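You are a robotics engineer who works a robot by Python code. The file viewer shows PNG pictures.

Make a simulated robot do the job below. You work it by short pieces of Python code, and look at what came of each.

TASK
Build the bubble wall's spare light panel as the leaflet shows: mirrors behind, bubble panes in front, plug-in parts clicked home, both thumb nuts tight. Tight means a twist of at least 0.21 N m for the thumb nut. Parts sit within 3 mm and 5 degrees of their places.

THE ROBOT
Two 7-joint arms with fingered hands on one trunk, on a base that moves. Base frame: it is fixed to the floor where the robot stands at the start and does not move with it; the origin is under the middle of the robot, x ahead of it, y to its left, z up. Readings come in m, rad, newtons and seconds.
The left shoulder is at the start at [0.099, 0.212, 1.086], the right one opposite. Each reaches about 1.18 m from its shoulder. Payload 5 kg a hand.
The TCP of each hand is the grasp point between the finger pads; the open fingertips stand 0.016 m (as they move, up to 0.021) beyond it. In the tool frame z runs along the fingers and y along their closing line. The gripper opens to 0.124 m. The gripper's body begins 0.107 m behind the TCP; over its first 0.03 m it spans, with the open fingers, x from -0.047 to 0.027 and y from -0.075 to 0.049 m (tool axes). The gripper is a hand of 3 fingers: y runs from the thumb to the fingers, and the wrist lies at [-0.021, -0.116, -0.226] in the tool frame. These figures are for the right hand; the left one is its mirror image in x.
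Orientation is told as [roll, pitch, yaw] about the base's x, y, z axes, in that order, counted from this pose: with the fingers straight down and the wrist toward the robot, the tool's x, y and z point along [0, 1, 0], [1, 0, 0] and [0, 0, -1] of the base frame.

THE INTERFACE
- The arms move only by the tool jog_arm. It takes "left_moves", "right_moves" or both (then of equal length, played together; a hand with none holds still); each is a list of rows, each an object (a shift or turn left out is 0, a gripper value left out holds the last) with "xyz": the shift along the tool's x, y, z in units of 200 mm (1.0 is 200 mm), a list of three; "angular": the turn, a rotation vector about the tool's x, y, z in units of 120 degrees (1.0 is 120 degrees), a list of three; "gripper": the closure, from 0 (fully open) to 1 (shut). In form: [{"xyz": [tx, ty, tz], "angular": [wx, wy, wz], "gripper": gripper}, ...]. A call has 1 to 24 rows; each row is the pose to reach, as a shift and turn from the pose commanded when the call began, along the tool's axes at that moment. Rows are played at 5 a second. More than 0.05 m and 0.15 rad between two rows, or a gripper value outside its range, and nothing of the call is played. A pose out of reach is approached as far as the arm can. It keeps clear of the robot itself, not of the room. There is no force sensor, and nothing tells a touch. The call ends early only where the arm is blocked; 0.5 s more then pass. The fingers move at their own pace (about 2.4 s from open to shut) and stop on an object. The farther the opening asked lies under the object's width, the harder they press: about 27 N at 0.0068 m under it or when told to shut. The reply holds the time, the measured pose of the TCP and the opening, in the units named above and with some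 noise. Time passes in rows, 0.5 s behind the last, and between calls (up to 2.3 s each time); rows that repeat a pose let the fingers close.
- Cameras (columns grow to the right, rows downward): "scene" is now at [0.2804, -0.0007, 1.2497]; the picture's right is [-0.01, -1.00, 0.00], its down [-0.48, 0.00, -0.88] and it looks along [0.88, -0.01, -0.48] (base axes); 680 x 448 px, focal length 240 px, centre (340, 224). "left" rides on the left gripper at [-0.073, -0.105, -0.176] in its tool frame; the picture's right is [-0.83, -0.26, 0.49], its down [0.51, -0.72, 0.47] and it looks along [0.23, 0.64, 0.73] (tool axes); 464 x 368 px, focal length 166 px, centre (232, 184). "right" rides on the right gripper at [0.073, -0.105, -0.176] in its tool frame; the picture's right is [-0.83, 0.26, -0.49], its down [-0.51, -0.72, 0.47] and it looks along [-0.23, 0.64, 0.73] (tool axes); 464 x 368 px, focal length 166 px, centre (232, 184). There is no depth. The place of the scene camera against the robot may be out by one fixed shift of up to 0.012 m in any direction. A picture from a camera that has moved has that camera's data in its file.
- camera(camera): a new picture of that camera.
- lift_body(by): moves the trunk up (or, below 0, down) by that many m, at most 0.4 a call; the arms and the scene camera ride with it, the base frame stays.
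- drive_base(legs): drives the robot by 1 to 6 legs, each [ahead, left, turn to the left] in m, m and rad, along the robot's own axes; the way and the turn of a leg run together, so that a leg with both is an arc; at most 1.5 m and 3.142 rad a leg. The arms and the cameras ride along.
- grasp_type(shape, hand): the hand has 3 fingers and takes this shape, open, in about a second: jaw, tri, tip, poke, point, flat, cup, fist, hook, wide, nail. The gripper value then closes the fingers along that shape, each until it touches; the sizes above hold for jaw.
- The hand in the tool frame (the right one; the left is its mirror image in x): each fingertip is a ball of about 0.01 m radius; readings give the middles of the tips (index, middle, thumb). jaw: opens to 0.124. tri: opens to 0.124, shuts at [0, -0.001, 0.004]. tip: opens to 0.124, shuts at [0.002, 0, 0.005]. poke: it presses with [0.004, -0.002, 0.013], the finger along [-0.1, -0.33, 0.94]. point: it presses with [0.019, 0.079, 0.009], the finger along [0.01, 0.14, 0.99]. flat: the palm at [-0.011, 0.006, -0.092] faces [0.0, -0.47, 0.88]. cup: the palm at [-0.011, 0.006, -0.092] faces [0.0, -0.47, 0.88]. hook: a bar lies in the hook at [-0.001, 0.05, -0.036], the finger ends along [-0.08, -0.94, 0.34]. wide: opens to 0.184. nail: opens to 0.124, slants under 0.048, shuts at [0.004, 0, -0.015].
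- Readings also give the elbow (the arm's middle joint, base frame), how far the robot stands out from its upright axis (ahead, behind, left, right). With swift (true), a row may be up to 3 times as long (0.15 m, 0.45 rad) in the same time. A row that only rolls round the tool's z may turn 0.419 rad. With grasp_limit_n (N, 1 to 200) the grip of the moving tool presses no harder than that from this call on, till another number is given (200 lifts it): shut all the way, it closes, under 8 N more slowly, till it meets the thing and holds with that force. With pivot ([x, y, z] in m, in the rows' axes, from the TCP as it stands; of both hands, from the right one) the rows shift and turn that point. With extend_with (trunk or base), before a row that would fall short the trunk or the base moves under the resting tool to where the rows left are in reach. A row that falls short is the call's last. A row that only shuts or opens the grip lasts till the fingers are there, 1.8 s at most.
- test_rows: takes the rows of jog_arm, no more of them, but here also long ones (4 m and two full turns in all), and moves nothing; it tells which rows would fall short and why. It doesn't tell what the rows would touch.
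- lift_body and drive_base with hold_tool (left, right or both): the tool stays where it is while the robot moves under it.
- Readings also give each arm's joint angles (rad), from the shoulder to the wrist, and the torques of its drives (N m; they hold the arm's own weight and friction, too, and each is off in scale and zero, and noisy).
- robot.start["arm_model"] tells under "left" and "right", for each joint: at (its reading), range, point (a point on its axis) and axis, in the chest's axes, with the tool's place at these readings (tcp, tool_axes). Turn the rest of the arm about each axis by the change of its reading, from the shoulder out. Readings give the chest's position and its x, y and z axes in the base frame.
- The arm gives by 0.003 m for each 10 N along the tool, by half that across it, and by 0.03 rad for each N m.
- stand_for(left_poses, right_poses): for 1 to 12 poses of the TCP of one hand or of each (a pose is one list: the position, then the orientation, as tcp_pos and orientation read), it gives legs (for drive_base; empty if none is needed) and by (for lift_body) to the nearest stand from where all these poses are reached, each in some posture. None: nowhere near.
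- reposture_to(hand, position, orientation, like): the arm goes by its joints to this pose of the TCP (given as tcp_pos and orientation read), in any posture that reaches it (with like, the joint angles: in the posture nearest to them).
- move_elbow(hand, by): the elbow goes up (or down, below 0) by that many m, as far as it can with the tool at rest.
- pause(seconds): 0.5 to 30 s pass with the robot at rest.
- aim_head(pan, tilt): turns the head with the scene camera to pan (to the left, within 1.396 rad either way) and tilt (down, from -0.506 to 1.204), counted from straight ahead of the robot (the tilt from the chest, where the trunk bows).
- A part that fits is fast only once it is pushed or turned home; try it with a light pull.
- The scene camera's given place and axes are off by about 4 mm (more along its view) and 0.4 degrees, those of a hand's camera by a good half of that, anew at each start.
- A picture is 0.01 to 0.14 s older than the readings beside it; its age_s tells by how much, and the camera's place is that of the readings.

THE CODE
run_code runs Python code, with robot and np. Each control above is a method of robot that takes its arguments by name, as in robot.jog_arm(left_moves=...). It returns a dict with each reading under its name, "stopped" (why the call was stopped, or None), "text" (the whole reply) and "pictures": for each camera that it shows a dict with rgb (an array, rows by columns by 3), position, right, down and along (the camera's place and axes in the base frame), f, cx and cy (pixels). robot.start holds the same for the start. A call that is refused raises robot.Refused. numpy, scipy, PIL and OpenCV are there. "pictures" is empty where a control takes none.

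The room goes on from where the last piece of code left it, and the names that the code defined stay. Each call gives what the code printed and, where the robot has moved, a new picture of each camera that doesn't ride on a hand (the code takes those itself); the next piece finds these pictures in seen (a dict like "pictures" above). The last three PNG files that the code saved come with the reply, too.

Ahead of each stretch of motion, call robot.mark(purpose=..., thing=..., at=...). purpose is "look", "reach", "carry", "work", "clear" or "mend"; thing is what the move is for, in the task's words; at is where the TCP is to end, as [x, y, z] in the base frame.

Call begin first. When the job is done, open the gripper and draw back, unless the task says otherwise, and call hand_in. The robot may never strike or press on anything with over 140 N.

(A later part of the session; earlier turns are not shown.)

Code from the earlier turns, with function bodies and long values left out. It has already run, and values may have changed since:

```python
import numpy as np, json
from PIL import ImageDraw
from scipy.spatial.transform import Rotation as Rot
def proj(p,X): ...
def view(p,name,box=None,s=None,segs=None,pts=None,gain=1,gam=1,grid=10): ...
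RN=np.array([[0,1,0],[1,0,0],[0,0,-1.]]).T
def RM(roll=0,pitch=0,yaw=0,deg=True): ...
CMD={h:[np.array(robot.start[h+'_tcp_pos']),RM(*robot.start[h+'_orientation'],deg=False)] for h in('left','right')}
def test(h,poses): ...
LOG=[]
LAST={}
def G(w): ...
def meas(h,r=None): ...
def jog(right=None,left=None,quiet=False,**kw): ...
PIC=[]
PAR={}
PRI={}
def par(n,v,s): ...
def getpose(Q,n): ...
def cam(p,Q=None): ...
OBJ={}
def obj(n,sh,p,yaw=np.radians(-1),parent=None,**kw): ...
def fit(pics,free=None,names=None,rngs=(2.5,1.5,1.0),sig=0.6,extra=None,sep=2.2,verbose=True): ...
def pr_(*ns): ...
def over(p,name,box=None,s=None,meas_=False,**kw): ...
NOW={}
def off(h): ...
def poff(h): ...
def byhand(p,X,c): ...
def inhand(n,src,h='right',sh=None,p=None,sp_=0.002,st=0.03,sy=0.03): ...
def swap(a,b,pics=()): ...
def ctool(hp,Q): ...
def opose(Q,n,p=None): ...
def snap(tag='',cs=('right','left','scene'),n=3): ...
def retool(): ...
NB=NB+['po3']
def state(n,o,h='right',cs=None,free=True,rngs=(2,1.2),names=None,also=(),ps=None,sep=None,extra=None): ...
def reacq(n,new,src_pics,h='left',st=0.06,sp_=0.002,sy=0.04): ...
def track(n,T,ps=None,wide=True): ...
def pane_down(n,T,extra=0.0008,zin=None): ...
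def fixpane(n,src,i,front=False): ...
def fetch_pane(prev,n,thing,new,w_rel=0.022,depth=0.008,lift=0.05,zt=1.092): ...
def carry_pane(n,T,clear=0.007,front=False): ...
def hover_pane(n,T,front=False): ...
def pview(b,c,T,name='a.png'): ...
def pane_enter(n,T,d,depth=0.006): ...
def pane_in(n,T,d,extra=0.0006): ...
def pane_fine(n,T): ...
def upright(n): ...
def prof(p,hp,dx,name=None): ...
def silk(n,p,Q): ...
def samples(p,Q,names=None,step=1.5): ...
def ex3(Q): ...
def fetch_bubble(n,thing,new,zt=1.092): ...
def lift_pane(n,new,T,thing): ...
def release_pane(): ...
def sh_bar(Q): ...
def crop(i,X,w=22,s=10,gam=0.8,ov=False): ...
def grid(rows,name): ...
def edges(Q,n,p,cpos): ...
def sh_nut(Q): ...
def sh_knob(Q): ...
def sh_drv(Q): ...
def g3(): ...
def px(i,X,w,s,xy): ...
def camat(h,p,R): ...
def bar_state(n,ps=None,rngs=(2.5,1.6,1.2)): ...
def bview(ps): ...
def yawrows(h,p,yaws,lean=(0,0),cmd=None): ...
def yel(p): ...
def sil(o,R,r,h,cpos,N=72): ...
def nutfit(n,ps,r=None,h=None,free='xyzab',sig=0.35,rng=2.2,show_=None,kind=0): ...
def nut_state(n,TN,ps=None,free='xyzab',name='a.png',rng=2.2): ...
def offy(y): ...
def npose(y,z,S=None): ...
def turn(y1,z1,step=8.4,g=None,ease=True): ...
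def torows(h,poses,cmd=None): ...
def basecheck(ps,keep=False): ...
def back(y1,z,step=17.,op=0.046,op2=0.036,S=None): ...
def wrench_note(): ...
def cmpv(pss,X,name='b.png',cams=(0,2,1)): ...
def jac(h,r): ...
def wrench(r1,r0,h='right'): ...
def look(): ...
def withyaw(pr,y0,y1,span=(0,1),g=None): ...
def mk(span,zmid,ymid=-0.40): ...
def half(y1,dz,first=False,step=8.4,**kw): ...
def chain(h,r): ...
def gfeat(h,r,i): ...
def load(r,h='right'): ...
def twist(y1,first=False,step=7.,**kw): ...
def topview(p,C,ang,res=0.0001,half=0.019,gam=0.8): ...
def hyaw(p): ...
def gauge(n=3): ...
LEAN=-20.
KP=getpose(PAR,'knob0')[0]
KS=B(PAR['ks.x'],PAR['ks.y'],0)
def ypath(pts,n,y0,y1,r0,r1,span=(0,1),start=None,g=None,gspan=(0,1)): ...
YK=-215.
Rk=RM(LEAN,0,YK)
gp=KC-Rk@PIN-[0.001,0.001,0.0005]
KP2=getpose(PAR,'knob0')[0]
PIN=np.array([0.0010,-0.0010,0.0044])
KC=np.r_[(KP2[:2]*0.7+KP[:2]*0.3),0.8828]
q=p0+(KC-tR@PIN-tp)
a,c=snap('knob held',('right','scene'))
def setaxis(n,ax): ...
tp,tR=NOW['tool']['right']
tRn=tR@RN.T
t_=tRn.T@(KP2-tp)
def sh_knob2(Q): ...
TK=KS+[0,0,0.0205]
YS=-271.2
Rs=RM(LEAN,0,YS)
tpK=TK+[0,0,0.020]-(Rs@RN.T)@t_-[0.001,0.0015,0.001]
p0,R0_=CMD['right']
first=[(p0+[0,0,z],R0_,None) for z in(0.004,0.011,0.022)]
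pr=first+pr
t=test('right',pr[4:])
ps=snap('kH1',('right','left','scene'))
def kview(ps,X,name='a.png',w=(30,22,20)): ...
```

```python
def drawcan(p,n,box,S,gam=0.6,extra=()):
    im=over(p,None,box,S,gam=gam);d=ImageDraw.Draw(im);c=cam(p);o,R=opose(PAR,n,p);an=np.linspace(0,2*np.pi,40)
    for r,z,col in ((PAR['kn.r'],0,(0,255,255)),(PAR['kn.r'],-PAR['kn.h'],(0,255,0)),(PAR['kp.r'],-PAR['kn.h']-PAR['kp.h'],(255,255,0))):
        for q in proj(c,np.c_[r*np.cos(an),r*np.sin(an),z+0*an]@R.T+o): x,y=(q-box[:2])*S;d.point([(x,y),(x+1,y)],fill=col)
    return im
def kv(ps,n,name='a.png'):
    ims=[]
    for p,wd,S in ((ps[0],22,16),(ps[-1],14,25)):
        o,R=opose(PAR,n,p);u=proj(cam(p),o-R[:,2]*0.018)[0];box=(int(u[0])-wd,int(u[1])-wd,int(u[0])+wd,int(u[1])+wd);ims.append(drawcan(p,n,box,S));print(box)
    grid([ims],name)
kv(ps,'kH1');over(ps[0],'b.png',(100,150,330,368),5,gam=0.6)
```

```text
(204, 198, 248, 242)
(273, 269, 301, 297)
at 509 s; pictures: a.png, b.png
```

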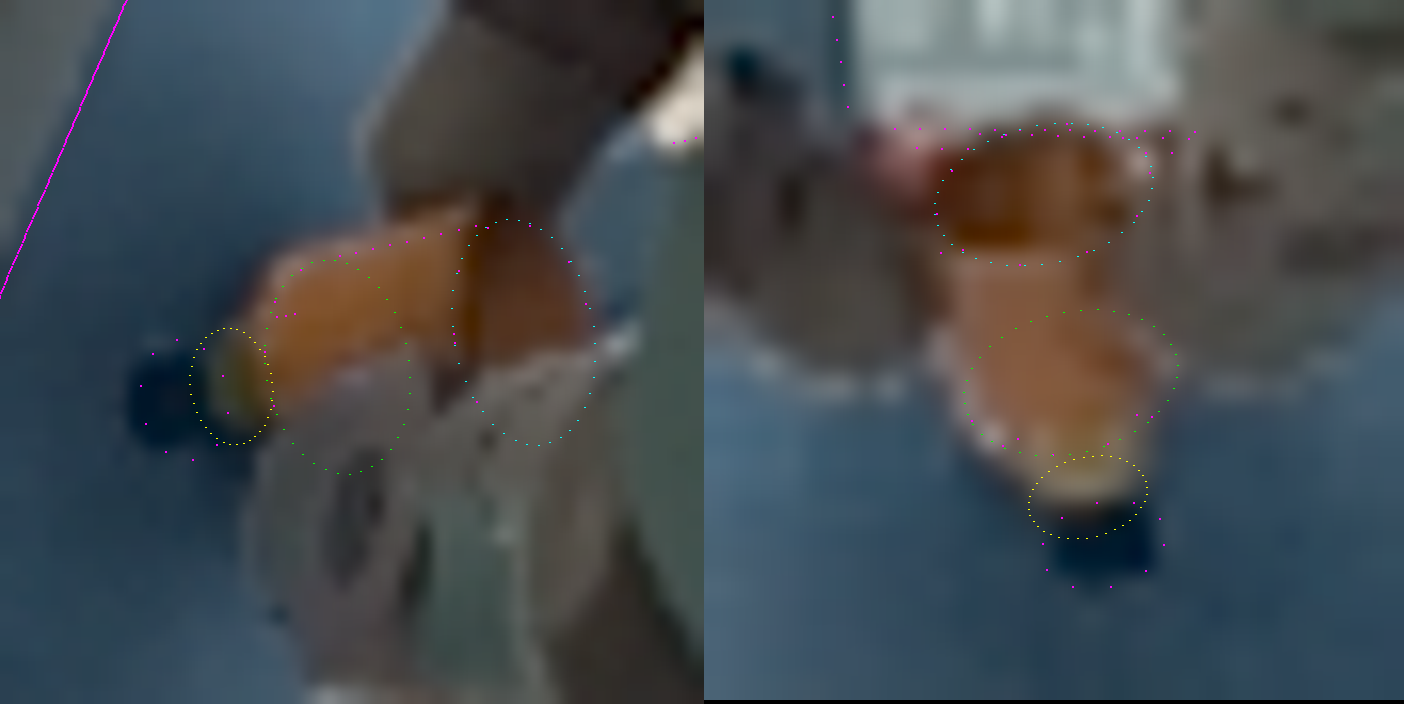

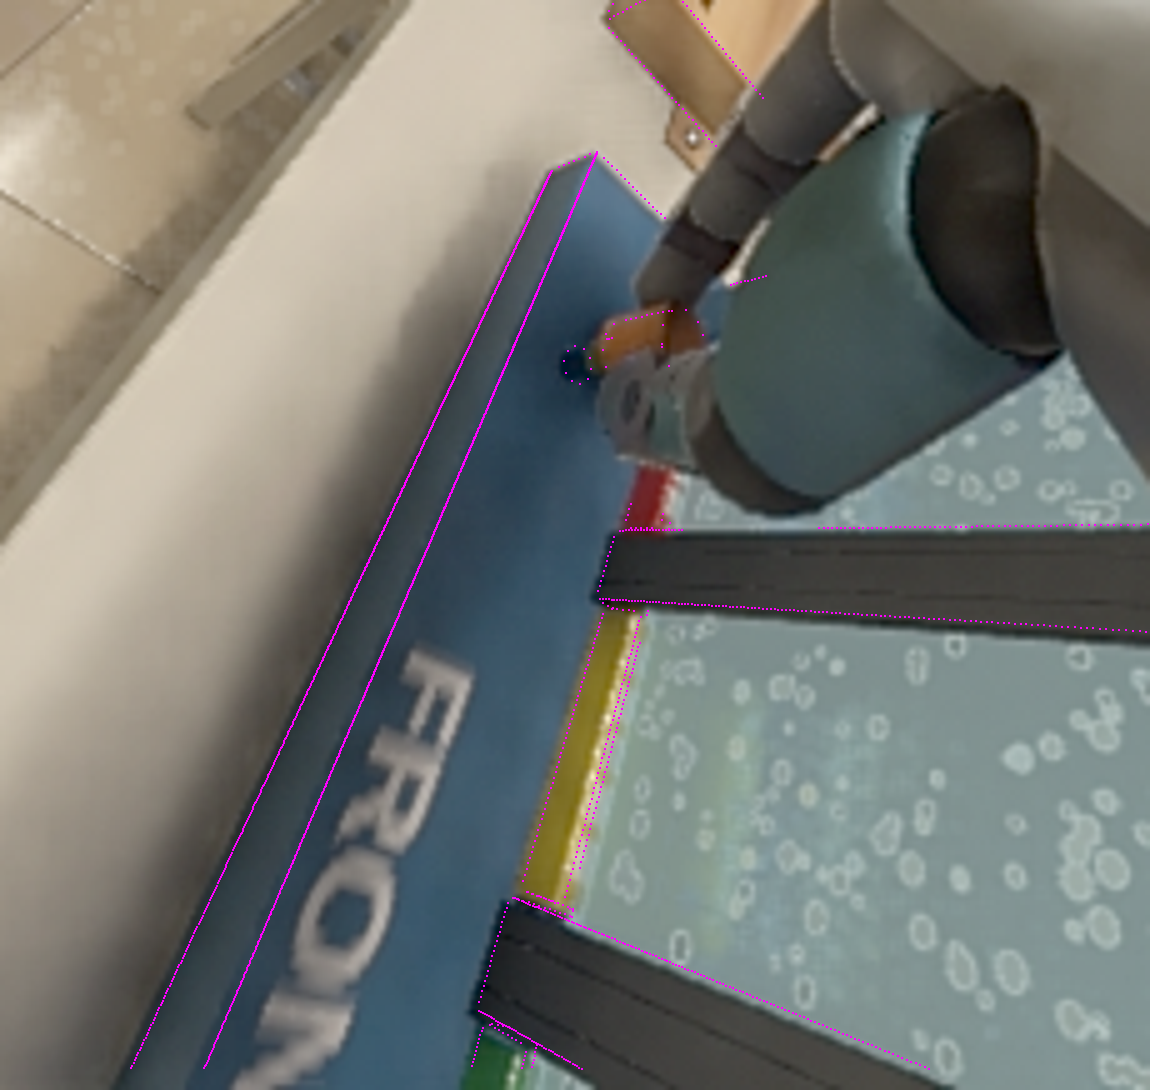

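```python
def loose(p,sp_=0.002,sr=0.004):
    for i in range(6): PRI['pic%d.%d'%(p['id'],i)]=(0.,sp_ if i<3 else sr)
ALL=['bar','tray','rack','b1','b2','b3','b4','drv0']+NB
def regis(ps,names=None):
    for p in ps:
        if p['cam']=='right': loose(p)
    fit(ps,free=['pic%d'%p['id'] for p in ps],names=[n for n in (names or ALL)],rngs=(3,2,1.5,1.2),sep=1.5);retool();poff('right')
regis(ps,['rack','bar','tray']+NB)
print([round(PAR['pic%d.%d'%(ps[0]['id'],i)]*1000,2) for i in range(6)])
kv(ps,'kH1');over(ps[0],'b.png',(100,100,400,368),4,gam=0.6)
```

```text
[('r462', 1345, 0.16), ('l463', 1004, 0.25), ('s464', 1333, 0.22)]
right actual [671.52 111.03 911.98] eul [-19.99  -0.07  88.75] act-cmd [ 3.09  3.4  -0.45] [ 0.07  0.01 -0.05]
[np.float64(2.47), np.float64(-0.6), np.float64(1.31), np.float64(-0.05), np.float64(2.5), np.float64(-0.21)]
(204, 198, 248, 242)
(273, 268, 301, 296)
at 509 s; pictures: a.png, b.png
```

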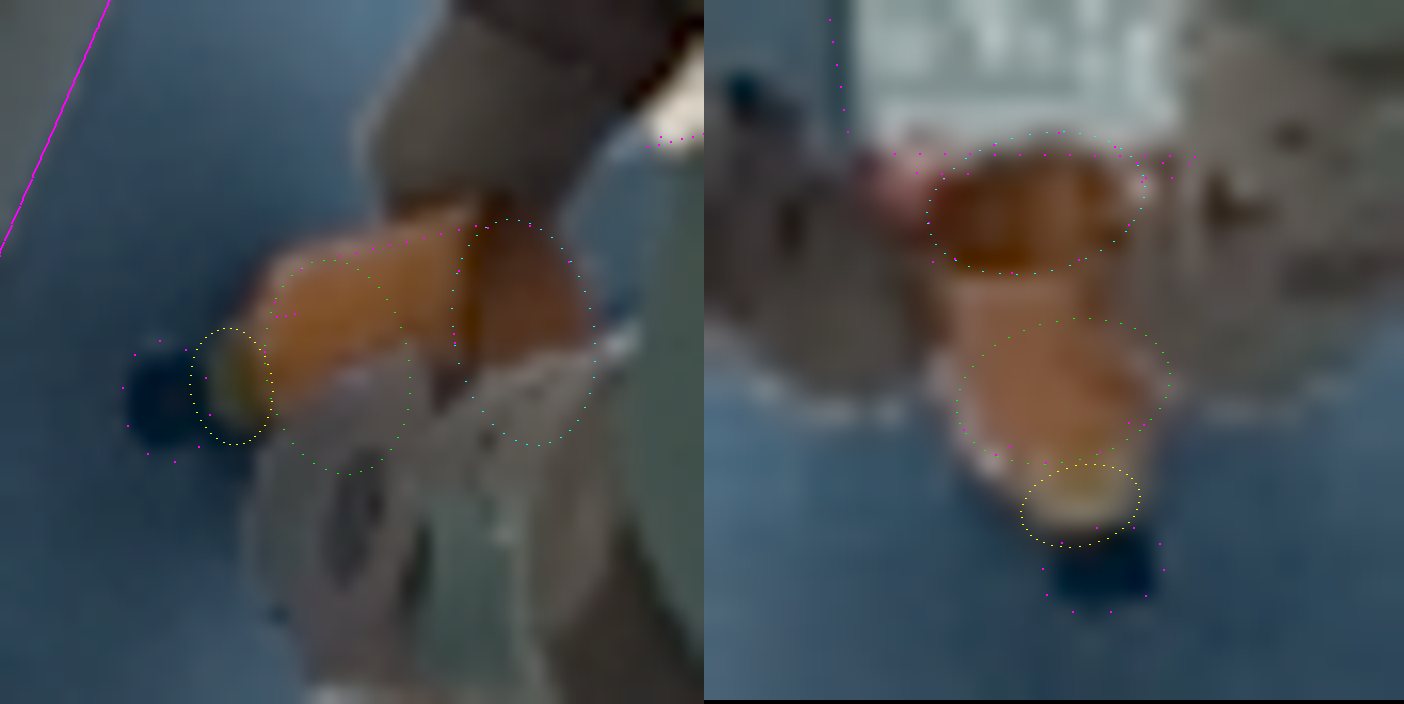

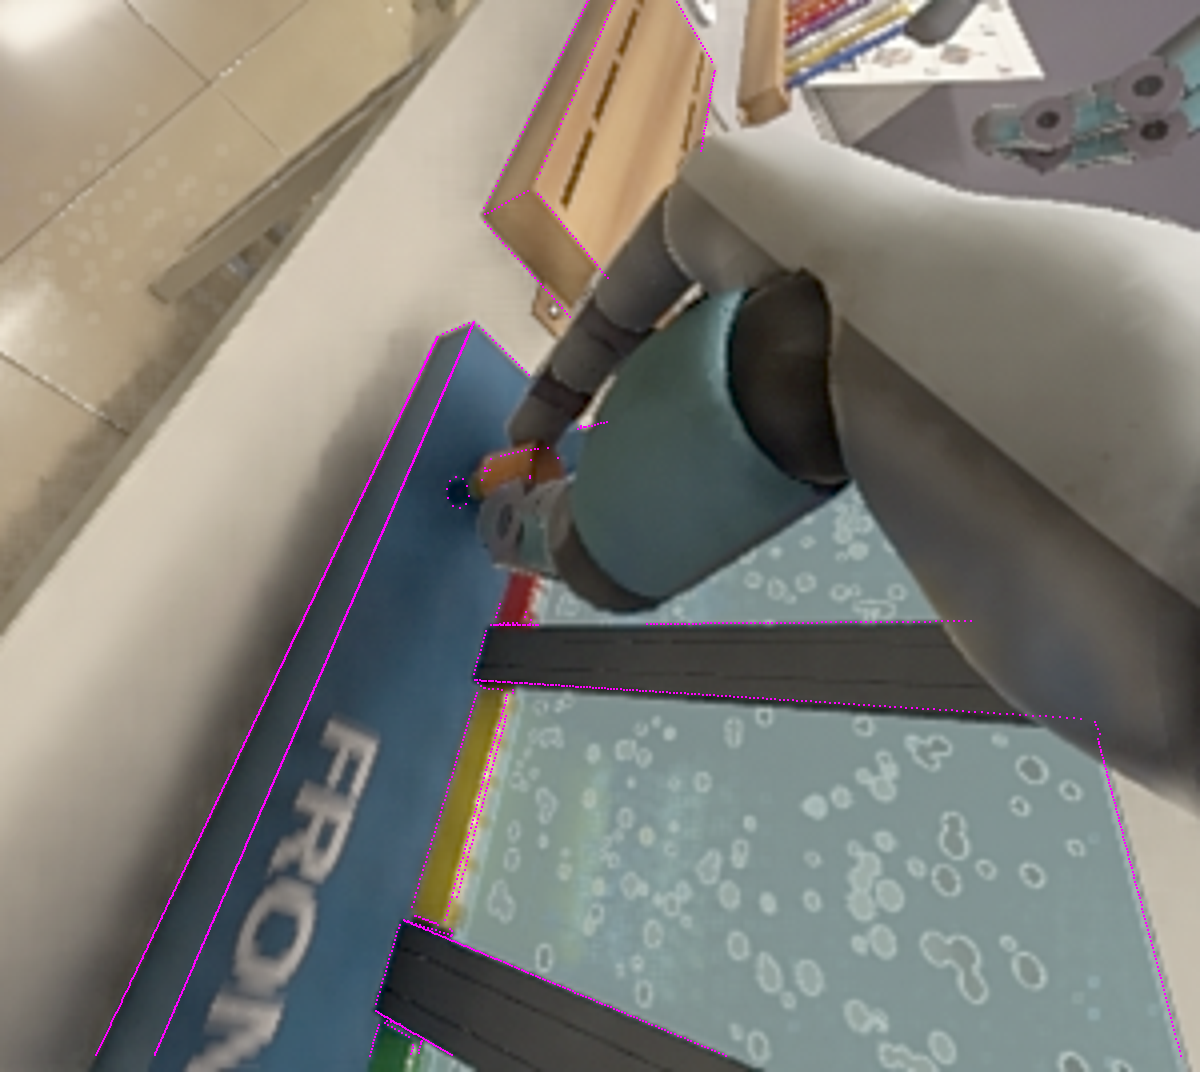

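```python
byid={p['id']:p for p in PIC}
g0=[byid[460],byid[461]];loose(g0[0]);fit(g0,free=['pic460','pic461'],names=['tray','drv0','bar']+NB,rngs=(3,2,1.5,1.2),sep=1.5)
tp0,tR0=ctool(byid[460],PAR);print('tool at grasp',tp0*1000,'knob in hand',((tR0@RN.T).T@(KP2-tp0)*1000).round(2))
_byhand=byhand
def knob_fit(n,ps,show=True):
    global byhand
    pp=[ps[0],ps[-1]]
    byhand=lambda p,X,c: np.zeros(len(X),bool)
    try:
        nutfit(n,pp,r=PAR['kn.r']-0.0003,h=PAR['kn.h'],free='xyzab',rng=1.8,show_='b.png' if show else None)
    finally: byhand=_byhand
    w,R=opose(PAR,n,NOW);Rb=getpose(PAR,'base')[1];tip=w-R[:,2]*(PAR['kn.h']+0.012)
    print('top-place',np.round(Rb.T@(w-TK)*1000,2),'plug tip - socket mouth',np.round(Rb.T@(tip-KS)*1000,2),'tilt',np.degrees(R[:2,2]).round(1))
    if show: kv(ps,n)
    return Rb.T@(tip-KS)
t_=(tR0@RN.T).T@(KP2-tp0)
for k,v in zip('xyz',t_): par('kH1.'+k,v,0.0009)
PAR['kH1.x']+=0.0005
PRI['kH1.a']=(PRI['kH1.a'][0],0.07);PRI['kH1.b']=(0,0.03)
d=knob_fit('kH1',ps)
```

```text
[('r460', 242, 0.22), ('s461', 1595, 0.22)]
tool at grasp [ 787.9549 -545.7553  886.5681] knob in hand [-1.81 -0.68  3.36]
nutfit [('r', 38), ('s', 43)] bias [ 0.15 -0.05]
kH1 x=-1.48(0.49) y=-0.48(0.58) z=3.79(0.68) a=20.35(2.57) b=0.19(1.53)
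top-place [-0.21  1.3  19.91] plug tip - socket mouth [-0.41  1.24  7.84] tilt [0.4 0.1]
(204, 197, 248, 241)
(273, 268, 301, 296)
at 509 s; pictures: b.png, a.png
```

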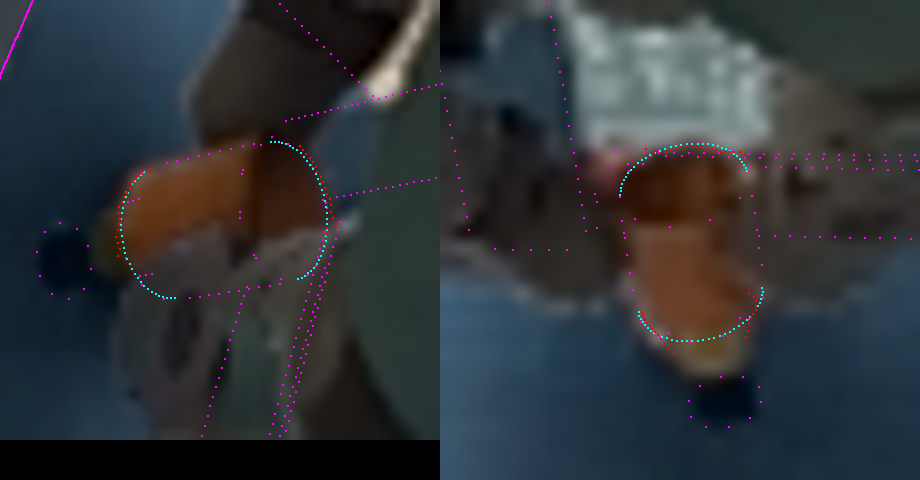

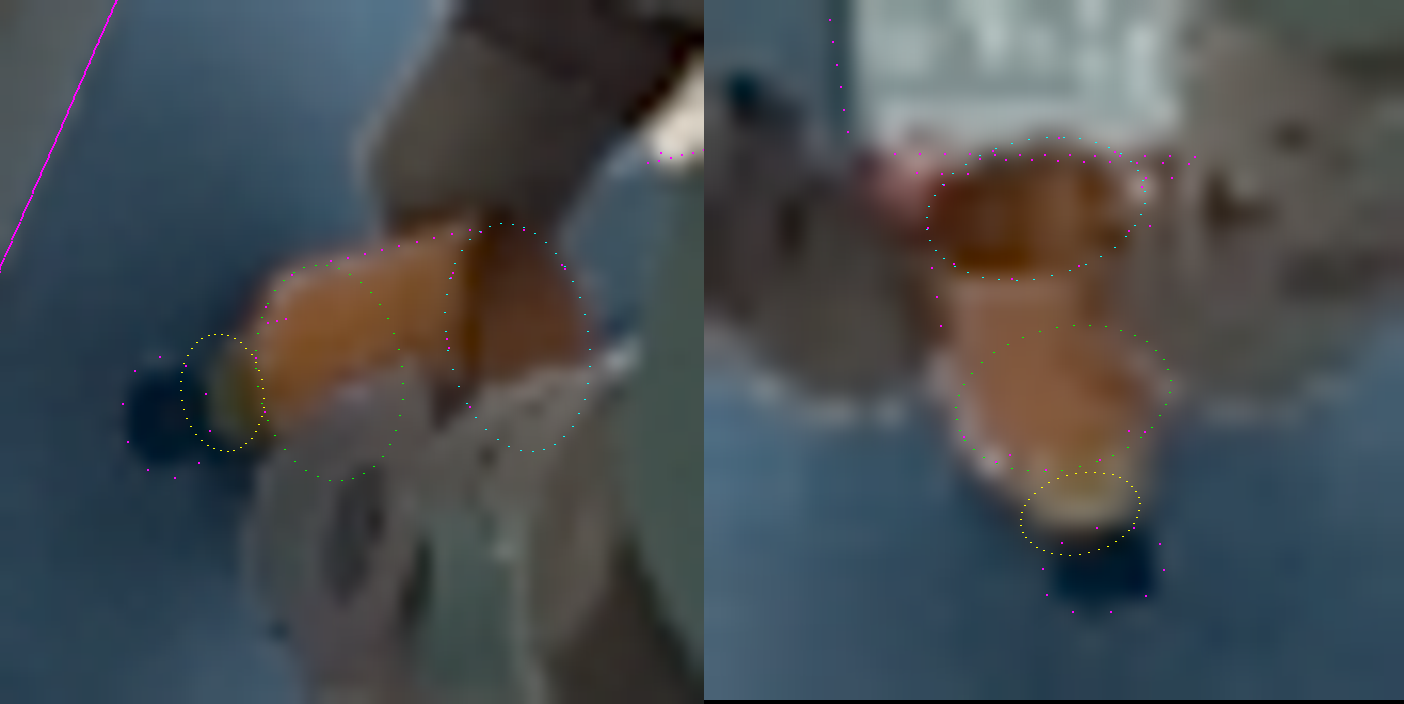

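```python
p0,R0_=CMD['right'];q=p0+[0.0002,-0.0011,0]
jog(right=[(q+[0,0,z],R0_,None) for z in(-0.003,-0.006)])
ps=snap('kH1',('right','left','scene'));regis(ps,['rack','bar','tray']+NB);d=knob_fit('kH1',ps)
```

```text
R t=509.5 pos [670.1 107.6 906.6] err [1.5 1.1 0.2] rot err [-0.   -0.05 -0.05] open 0.0161 tips [[2.8, 15.0, 3.8], [-12.5, -2.4, -72.1], [1.6, -17.6, 3.5]] 
[('r465', 1453, 0.15), ('l466', 1013, 0.26), ('s467', 1310, 0.22)]
right actual [671.69 108.94 907.07] eul [-19.93  -0.11  88.79] act-cmd [3.06 2.41 0.64] [ 0.11  0.07 -0.01]
nutfit [('r', 33), ('s', 44)] bias [0.11 0.01]
kH1 x=-0.82(0.46) y=-0.29(0.61) z=3.50(0.69) a=18.80(2.64) b=0.56(1.48)
top-place [-0.08 -0.14 14.66] plug tip - socket mouth [ 0.56 -0.38  2.6 ] tilt [-1.1  0.4]
(204, 197, 248, 241)
(274, 270, 302, 298)
at 510 s; pictures: scene, b.png, a.png
```

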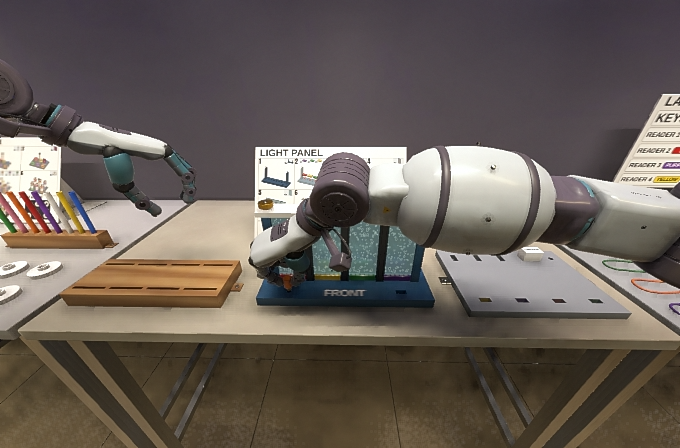

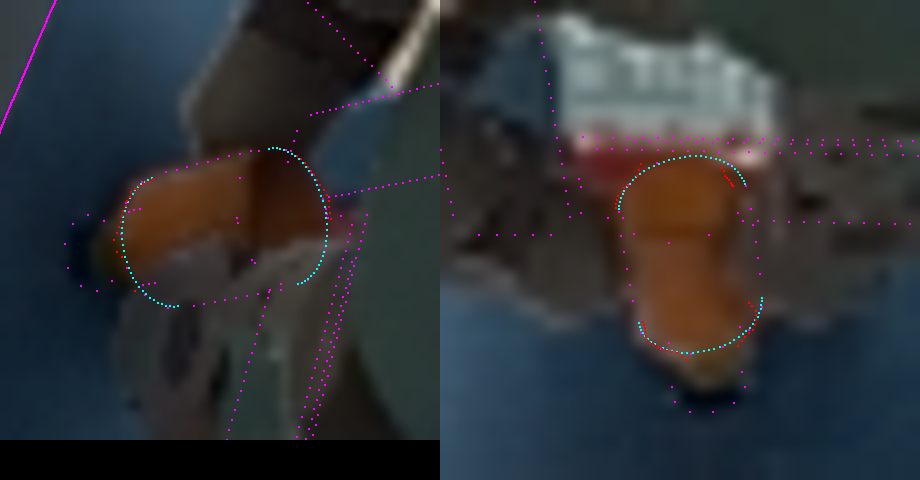

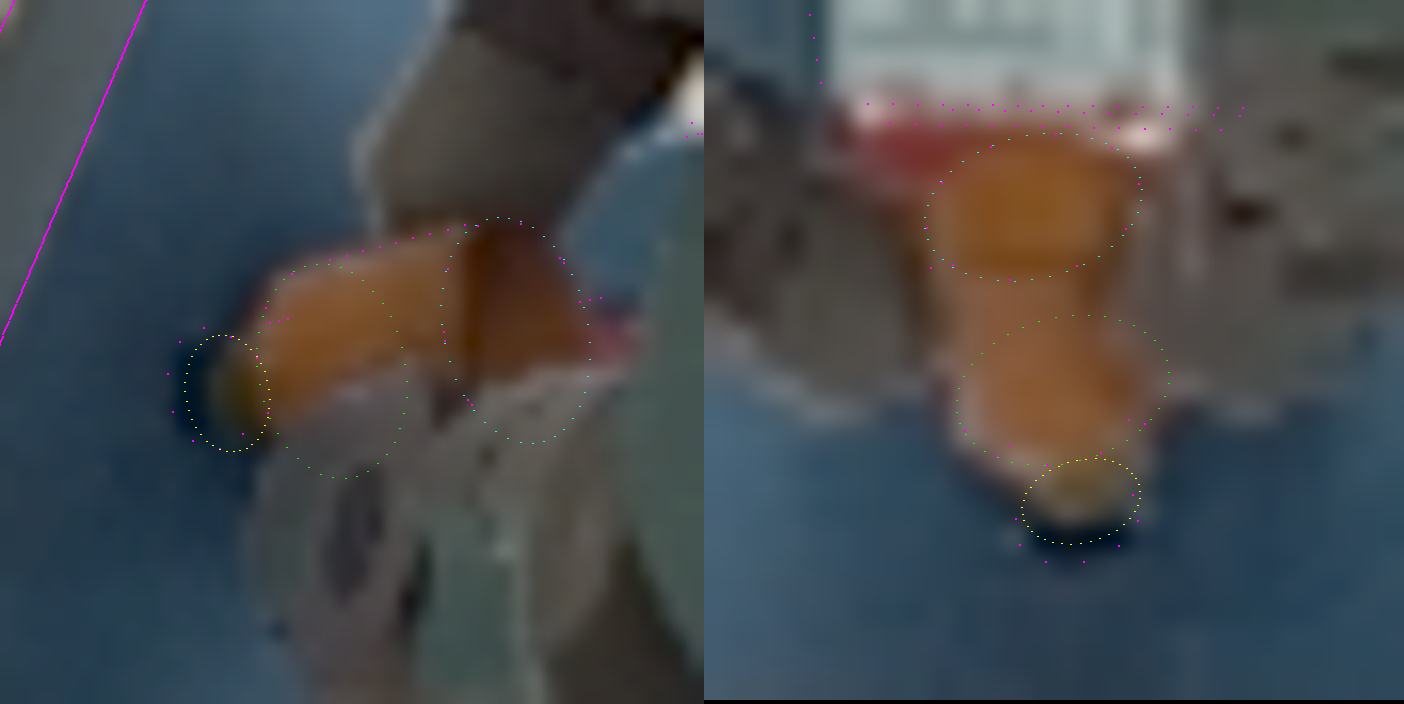

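```python
p0,R0_=CMD['right'];l0=off('right')[0][2];q=p0+[-0.0001,0.0002,0]
jog(right=[(q+[0,0,z],R0_,None) for z in(-0.002,-0.004,-0.006,-0.008)])
ps=snap('kH1',('right','left','scene'));regis(ps,['rack','bar','tray']+NB);d=knob_fit('kH1',ps);print('lag change',(off('right')[0][2]-l0)*1000,LAST['r']['right_joint torques'],LOG[-2][0]['right_joint torques'])
```

```text
R t=510.7 pos [669.  108.  899.1] err [0.5 1.3 0.7] rot err [ 0.11 -0.06 -0.05] open 0.0166 tips [[2.9, 16.0, 3.5], [-12.5, -2.4, -72.1], [1.6, -17.6, 3.5]] 
[('r468', 1548, 0.16), ('l469', 1010, 0.25), ('s470', 1300, 0.21)]
right actual [671.51 109.04 900.63] eul [-20.05  -0.19  88.8 ] act-cmd [2.98 2.31 2.2 ] [ 0.19 -0.05  0.  ]
nutfit [('r', 43), ('s', 39)] bias [ 0.03 -0.02]
kH1 x=-0.53(0.42) y=-0.50(0.52) z=3.46(0.67) a=19.70(2.33) b=-0.73(1.42)
top-place [-0.05  0.25  8.25] plug tip - socket mouth [ 0.14  0.75 -3.81] tilt [-0.4 -0.9]
(204, 197, 248, 241)
(274, 273, 302, 301)
lag change 1.5578337029072964 [46.44, -2.95, 21.32, -0.4, -0.12, -0.6, -0.49] [49.22, -3.33, 22.85, -0.05, -0.23, -1.02, -0.54]
at 511 s; pictures: scene, b.png, a.png
```

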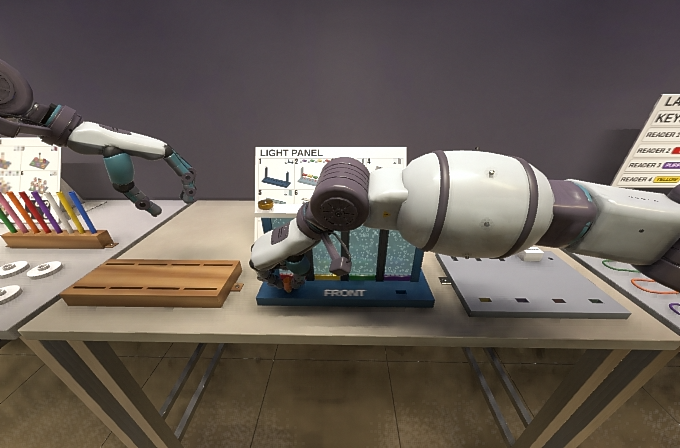

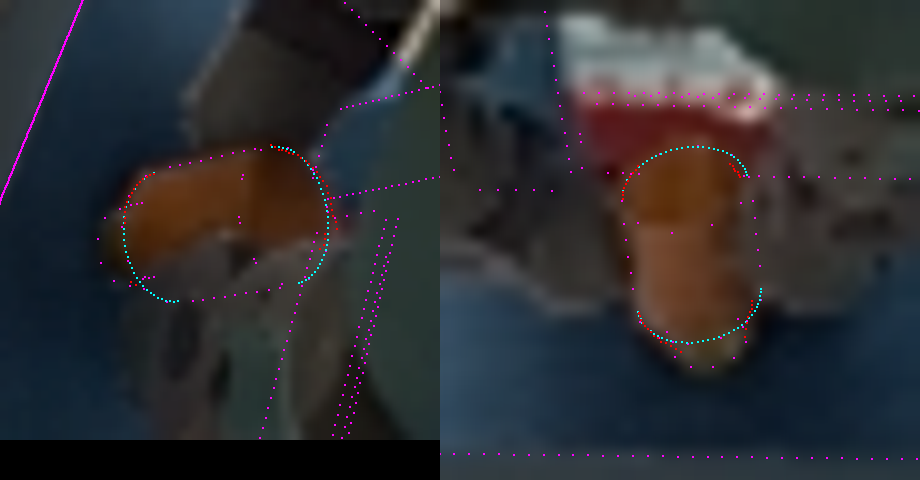

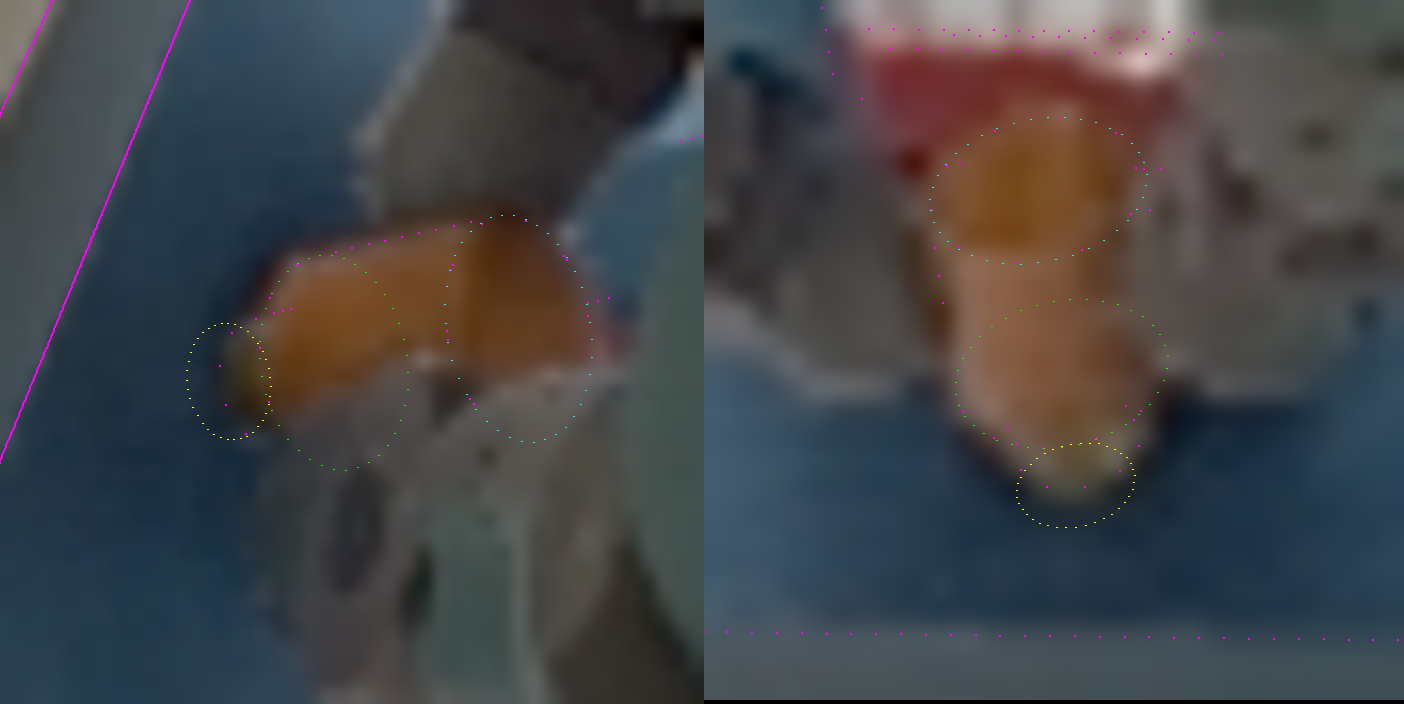

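```python
p0,R0_=CMD['right'];q=p0+[0.0006,0.0002,0]
jog(right=[(q+[0,0,z],R0_,None) for z in(-0.0005,-0.0018,-0.003)])
ps=snap('kH1',('right','left','scene'));regis(ps,['rack','bar','tray']+NB);d=knob_fit('kH1',ps);print('lag',(off('right')[0][2])*1000,LAST['r']['right_joint torques'],LOG[-2][0]['right_joint torques'])
```

```text
R t=511.8 pos [671.2 106.5 898.1] err [ 2.1 -0.4  2.7] rot err [ 0.11 -0.06 -0.05] open 0.0154 tips [[2.9, 14.9, 3.7], [-12.5, -2.4, -72.1], [0.8, -16.0, 3.2]] 
[('r471', 1062, 0.14), ('l472', 1012, 0.24), ('s473', 1264, 0.21)]
right actual [671.95 109.41 897.74] eul [-20.    -0.17  88.79] act-cmd [2.82 2.48 2.31] [ 0.17 -0.01 -0.01]
nutfit [('r', 35), ('s', 41)] bias [ 0.15 -0.04]
kH1 x=-1.03(0.48) y=-0.47(0.57) z=4.12(0.69) a=20.58(2.54) b=-0.52(1.47)
top-place [0.13 0.13 5.98] plug tip - socket mouth [-0.19  0.5  -6.09] tilt [ 0.6 -0.7]
(204, 197, 248, 241)
(274, 273, 302, 301)
lag 2.3089326730916238 [45.56, -3.4, 19.49, -1.37, -0.01, -0.73, -0.52] [46.44, -2.95, 21.32, -0.4, -0.12, -0.6, -0.49]
at 512 s; pictures: scene, b.png, a.png
```

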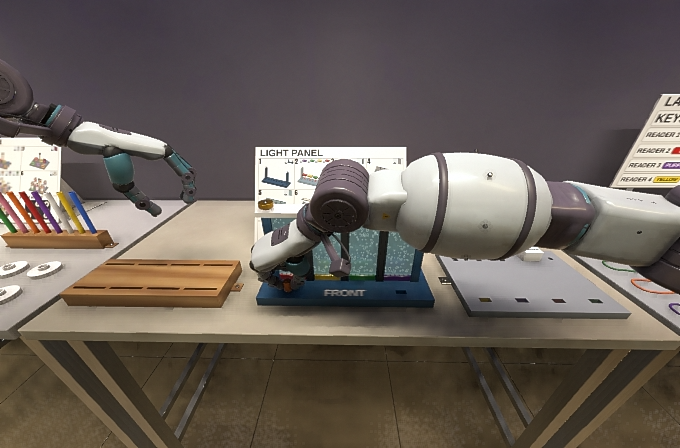

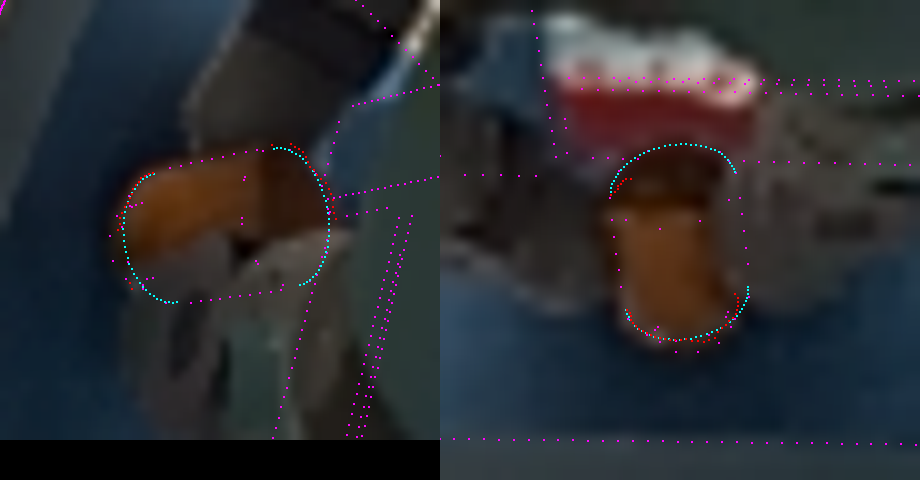

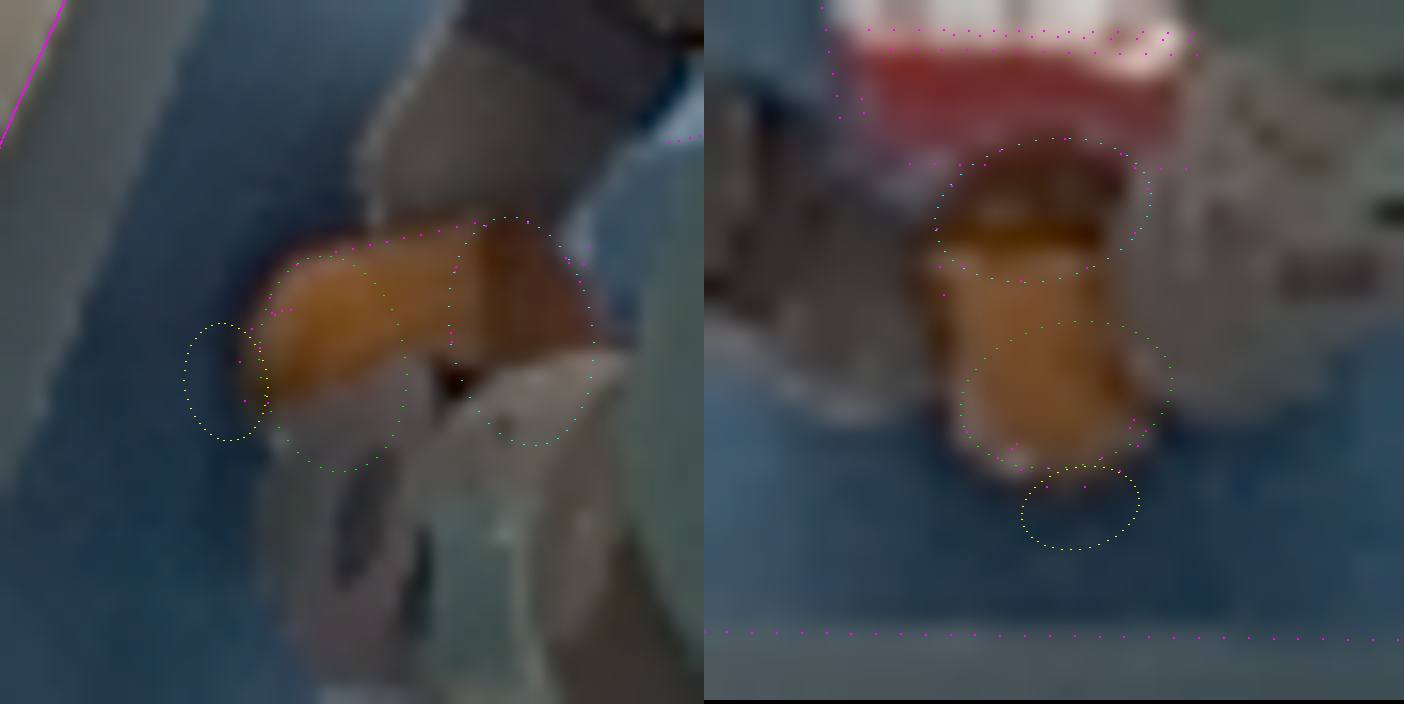

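```python
p0,R0_=CMD['right'];robot.mark(purpose='work',thing='orange knob',at=(NOW['tool']['right'][0]-[0,0,0.005]).tolist())
jog(right=[(p0+[0,0,z],R0_,None) for z in(-0.003,-0.0065,-0.0097)])
ps=snap('kH1',('right','left','scene'));regis(ps,['rack','bar','tray']+NB);d=knob_fit('kH1',ps);print('lag',(off('right')[0][2])*1000,LAST['r']['right_joint torques'],LOG[-2][0]['right_joint torques']);psK=ps
```

```text
R t=512.7 pos [669.4 107.8 891.9] err [0.3 0.9 6.2] rot err [ 0.23 -0.12  0.01] open 0.0146 tips [[2.9, 14.9, 3.7], [-12.5, -2.4, -72.1], [-1.3, -15.8, 3.5]] 
[('r474', 1018, 0.34), ('l475', 1034, 0.26), ('s476', 1254, 0.22)]
right actual [669.92 109.46 893.26] eul [-20.27  -0.22  88.72] act-cmd [0.79 2.53 7.53] [ 0.21 -0.27 -0.08]
nutfit [('r', 50), ('s', 45)] bias [ 0.02 -0.08]
kH1 x=-0.52(0.44) y=-0.96(0.50) z=4.04(0.67) a=16.40(2.31) b=-0.53(1.41)
top-place [-1.44  0.64  1.59] plug tip - socket mouth [  0.76   1.04 -10.4 ] tilt [-3.9 -0.6]
(205, 197, 249, 241)
(274, 275, 302, 303)
lag 7.529973151109481 [40.63, -3.62, 15.41, -1.0, 0.14, -0.33, -0.61] [45.56, -3.4, 19.49, -1.37, -0.01, -0.73, -0.52]
at 513 s; pictures: scene, b.png, a.png
```

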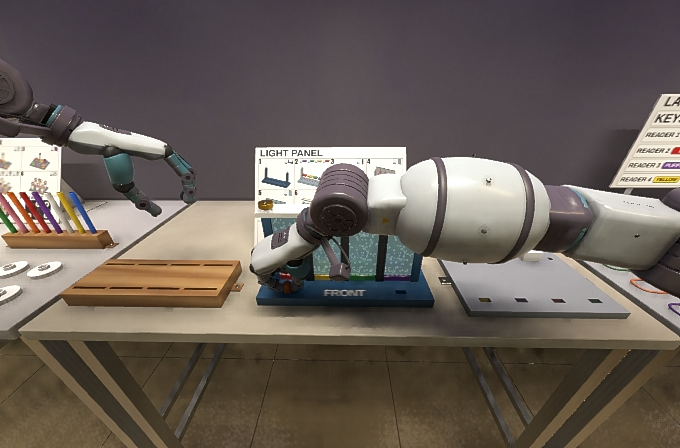

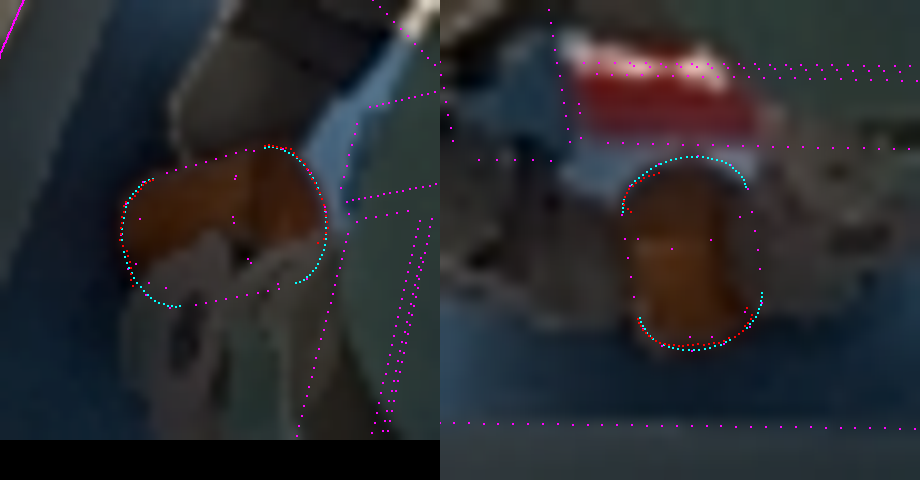

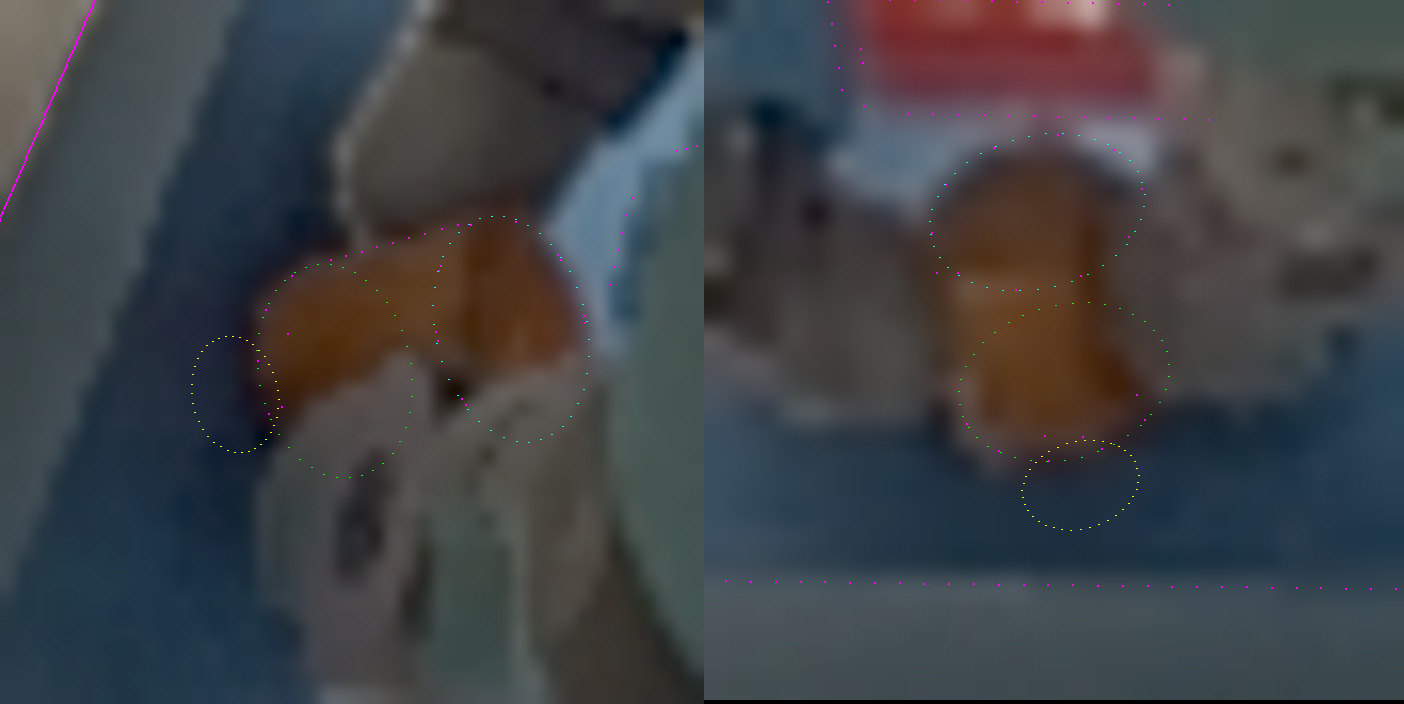

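```python
obj('knob',sh_knob,(PAR['ks.x'],PAR['ks.y'],0.0205),yaw=0,parent='base',sp_=0.0002,st=0.003,sy=1e-5,sz=0.003)
def knob_z(ps,which=(0,-1)):
    global byhand
    byhand=lambda p,X,c: np.zeros(len(X),bool)
    try:
        for w in [[k] for k in which]+[list(which)]: PAR['knob.z']=0.021;nutfit('knob',[ps[k] for k in w],r=PAR['kn.r']-0.0003,h=PAR['kn.h'],free='xyz',rng=1.8)
    finally: byhand=_byhand
knob_z(ps)
# the same measure on the tray, where it rested
obj('kT',sh_knob,KP2,sp_=0.0002,sy=1e-5,sz=0.003)
byhand=lambda p,X,c: np.zeros(len(X),bool)
for k in(458,460): 
    loose(byid[k]);fit([byid[k]],free=['pic%d'%k],names=['tray','drv0'],rngs=(3,2,1.5,1.2),sep=1.5,verbose=False);nutfit('kT',[byid[k]],r=PAR['kn.r']-0.0003,h=PAR['kn.h'],free='xyz',rng=1.8)
byhand=_byhand
for r,_ in LOG[-5:]: w,dt=load(r);print(r['time'],w[:3].round(1))
```

```text
nutfit [('r', 45)] bias [0.1]
knob x=-53.19(0.19) y=120.23(0.19) z=22.12(0.29) a=0.00(0.00) b=0.00(0.00)
nutfit [('s', 45)] bias [-0.01]
knob x=-53.13(0.20) y=120.20(0.19) z=22.04(0.51) a=0.00(0.00) b=0.00(0.00)
nutfit [('r', 45), ('s', 45)] bias [ 0.09 -0.02]
knob x=-53.21(0.19) y=120.28(0.18) z=22.10(0.28) a=0.00(0.00) b=0.00(0.00)
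nutfit [('r', 72)] bias [-0.17]
kT x=788.95(0.15) y=-547.23(0.20) z=890.14(0.32)
nutfit [('r', 42)] bias [0.16]
kT x=788.96(0.19) y=-547.25(0.20) z=892.05(0.30)
508.9 [ 4.2 -3.3  9.3]
509.5 [ 4.9 -3.3  9.7]
510.7 [ 5.2 -3.3  6.2]
511.8 [ 5.8 -1.3  3.2]
512.7 [ 7.   1.  -4.5]
at 513 s; pictures: none, as the robot has not moved
```

```python
p0,R0_=CMD['right']
jog(right=[(p0+[0.0008,0,z],R0_,None) for z in(-0.0015,-0.003)],grasp_limit_n=27)
ps=snap('kH1',('right','left','scene'));regis(ps,['rack','bar','tray']+NB);knob_z(ps);print('lag',(off('right')[0][2])*1000,load(LAST['r'])[0][:3].round(1));kv(ps,'kH1');z_press=NOW['tool']['right'][0][2]
```

```text
R t=513.5 pos [669.4 107.7 891.4] err [-0.5  0.8  8.7] rot err [ 0.4  -0.29  0.06] open 0.0145 tips [[3.5, 14.6, 2.9], [-12.5, -2.4, -72.1], [0.6, -16.8, 3.6]] 
[('r477', 1125, 0.16), ('l478', 1019, 0.25), ('s479', 1256, 0.22)]
right actual [670.64 109.94 891.98] eul [-20.32  -0.47  88.85] act-cmd [0.71 3.01 9.25] [ 0.47 -0.33  0.04]
nutfit [('r', 47)] bias [0.05]
knob x=-53.16(0.19) y=120.19(0.19) z=21.71(0.29) a=0.00(0.00) b=0.00(0.00)
nutfit [('s', 48)] bias [-0.02]
knob x=-53.14(0.20) y=120.24(0.19) z=21.24(0.50) a=0.00(0.00) b=0.00(0.00)
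nutfit [('r', 47), ('s', 47)] bias [0.04 0.01]
knob x=-53.19(0.19) y=120.28(0.18) z=21.62(0.27) a=0.00(0.00) b=0.00(0.00)
lag 9.248468136050402 [  6.3   1.6 -10.8]
(205, 197, 249, 241)
(274, 275, 302, 303)
at 513 s; pictures: scene, a.png
```

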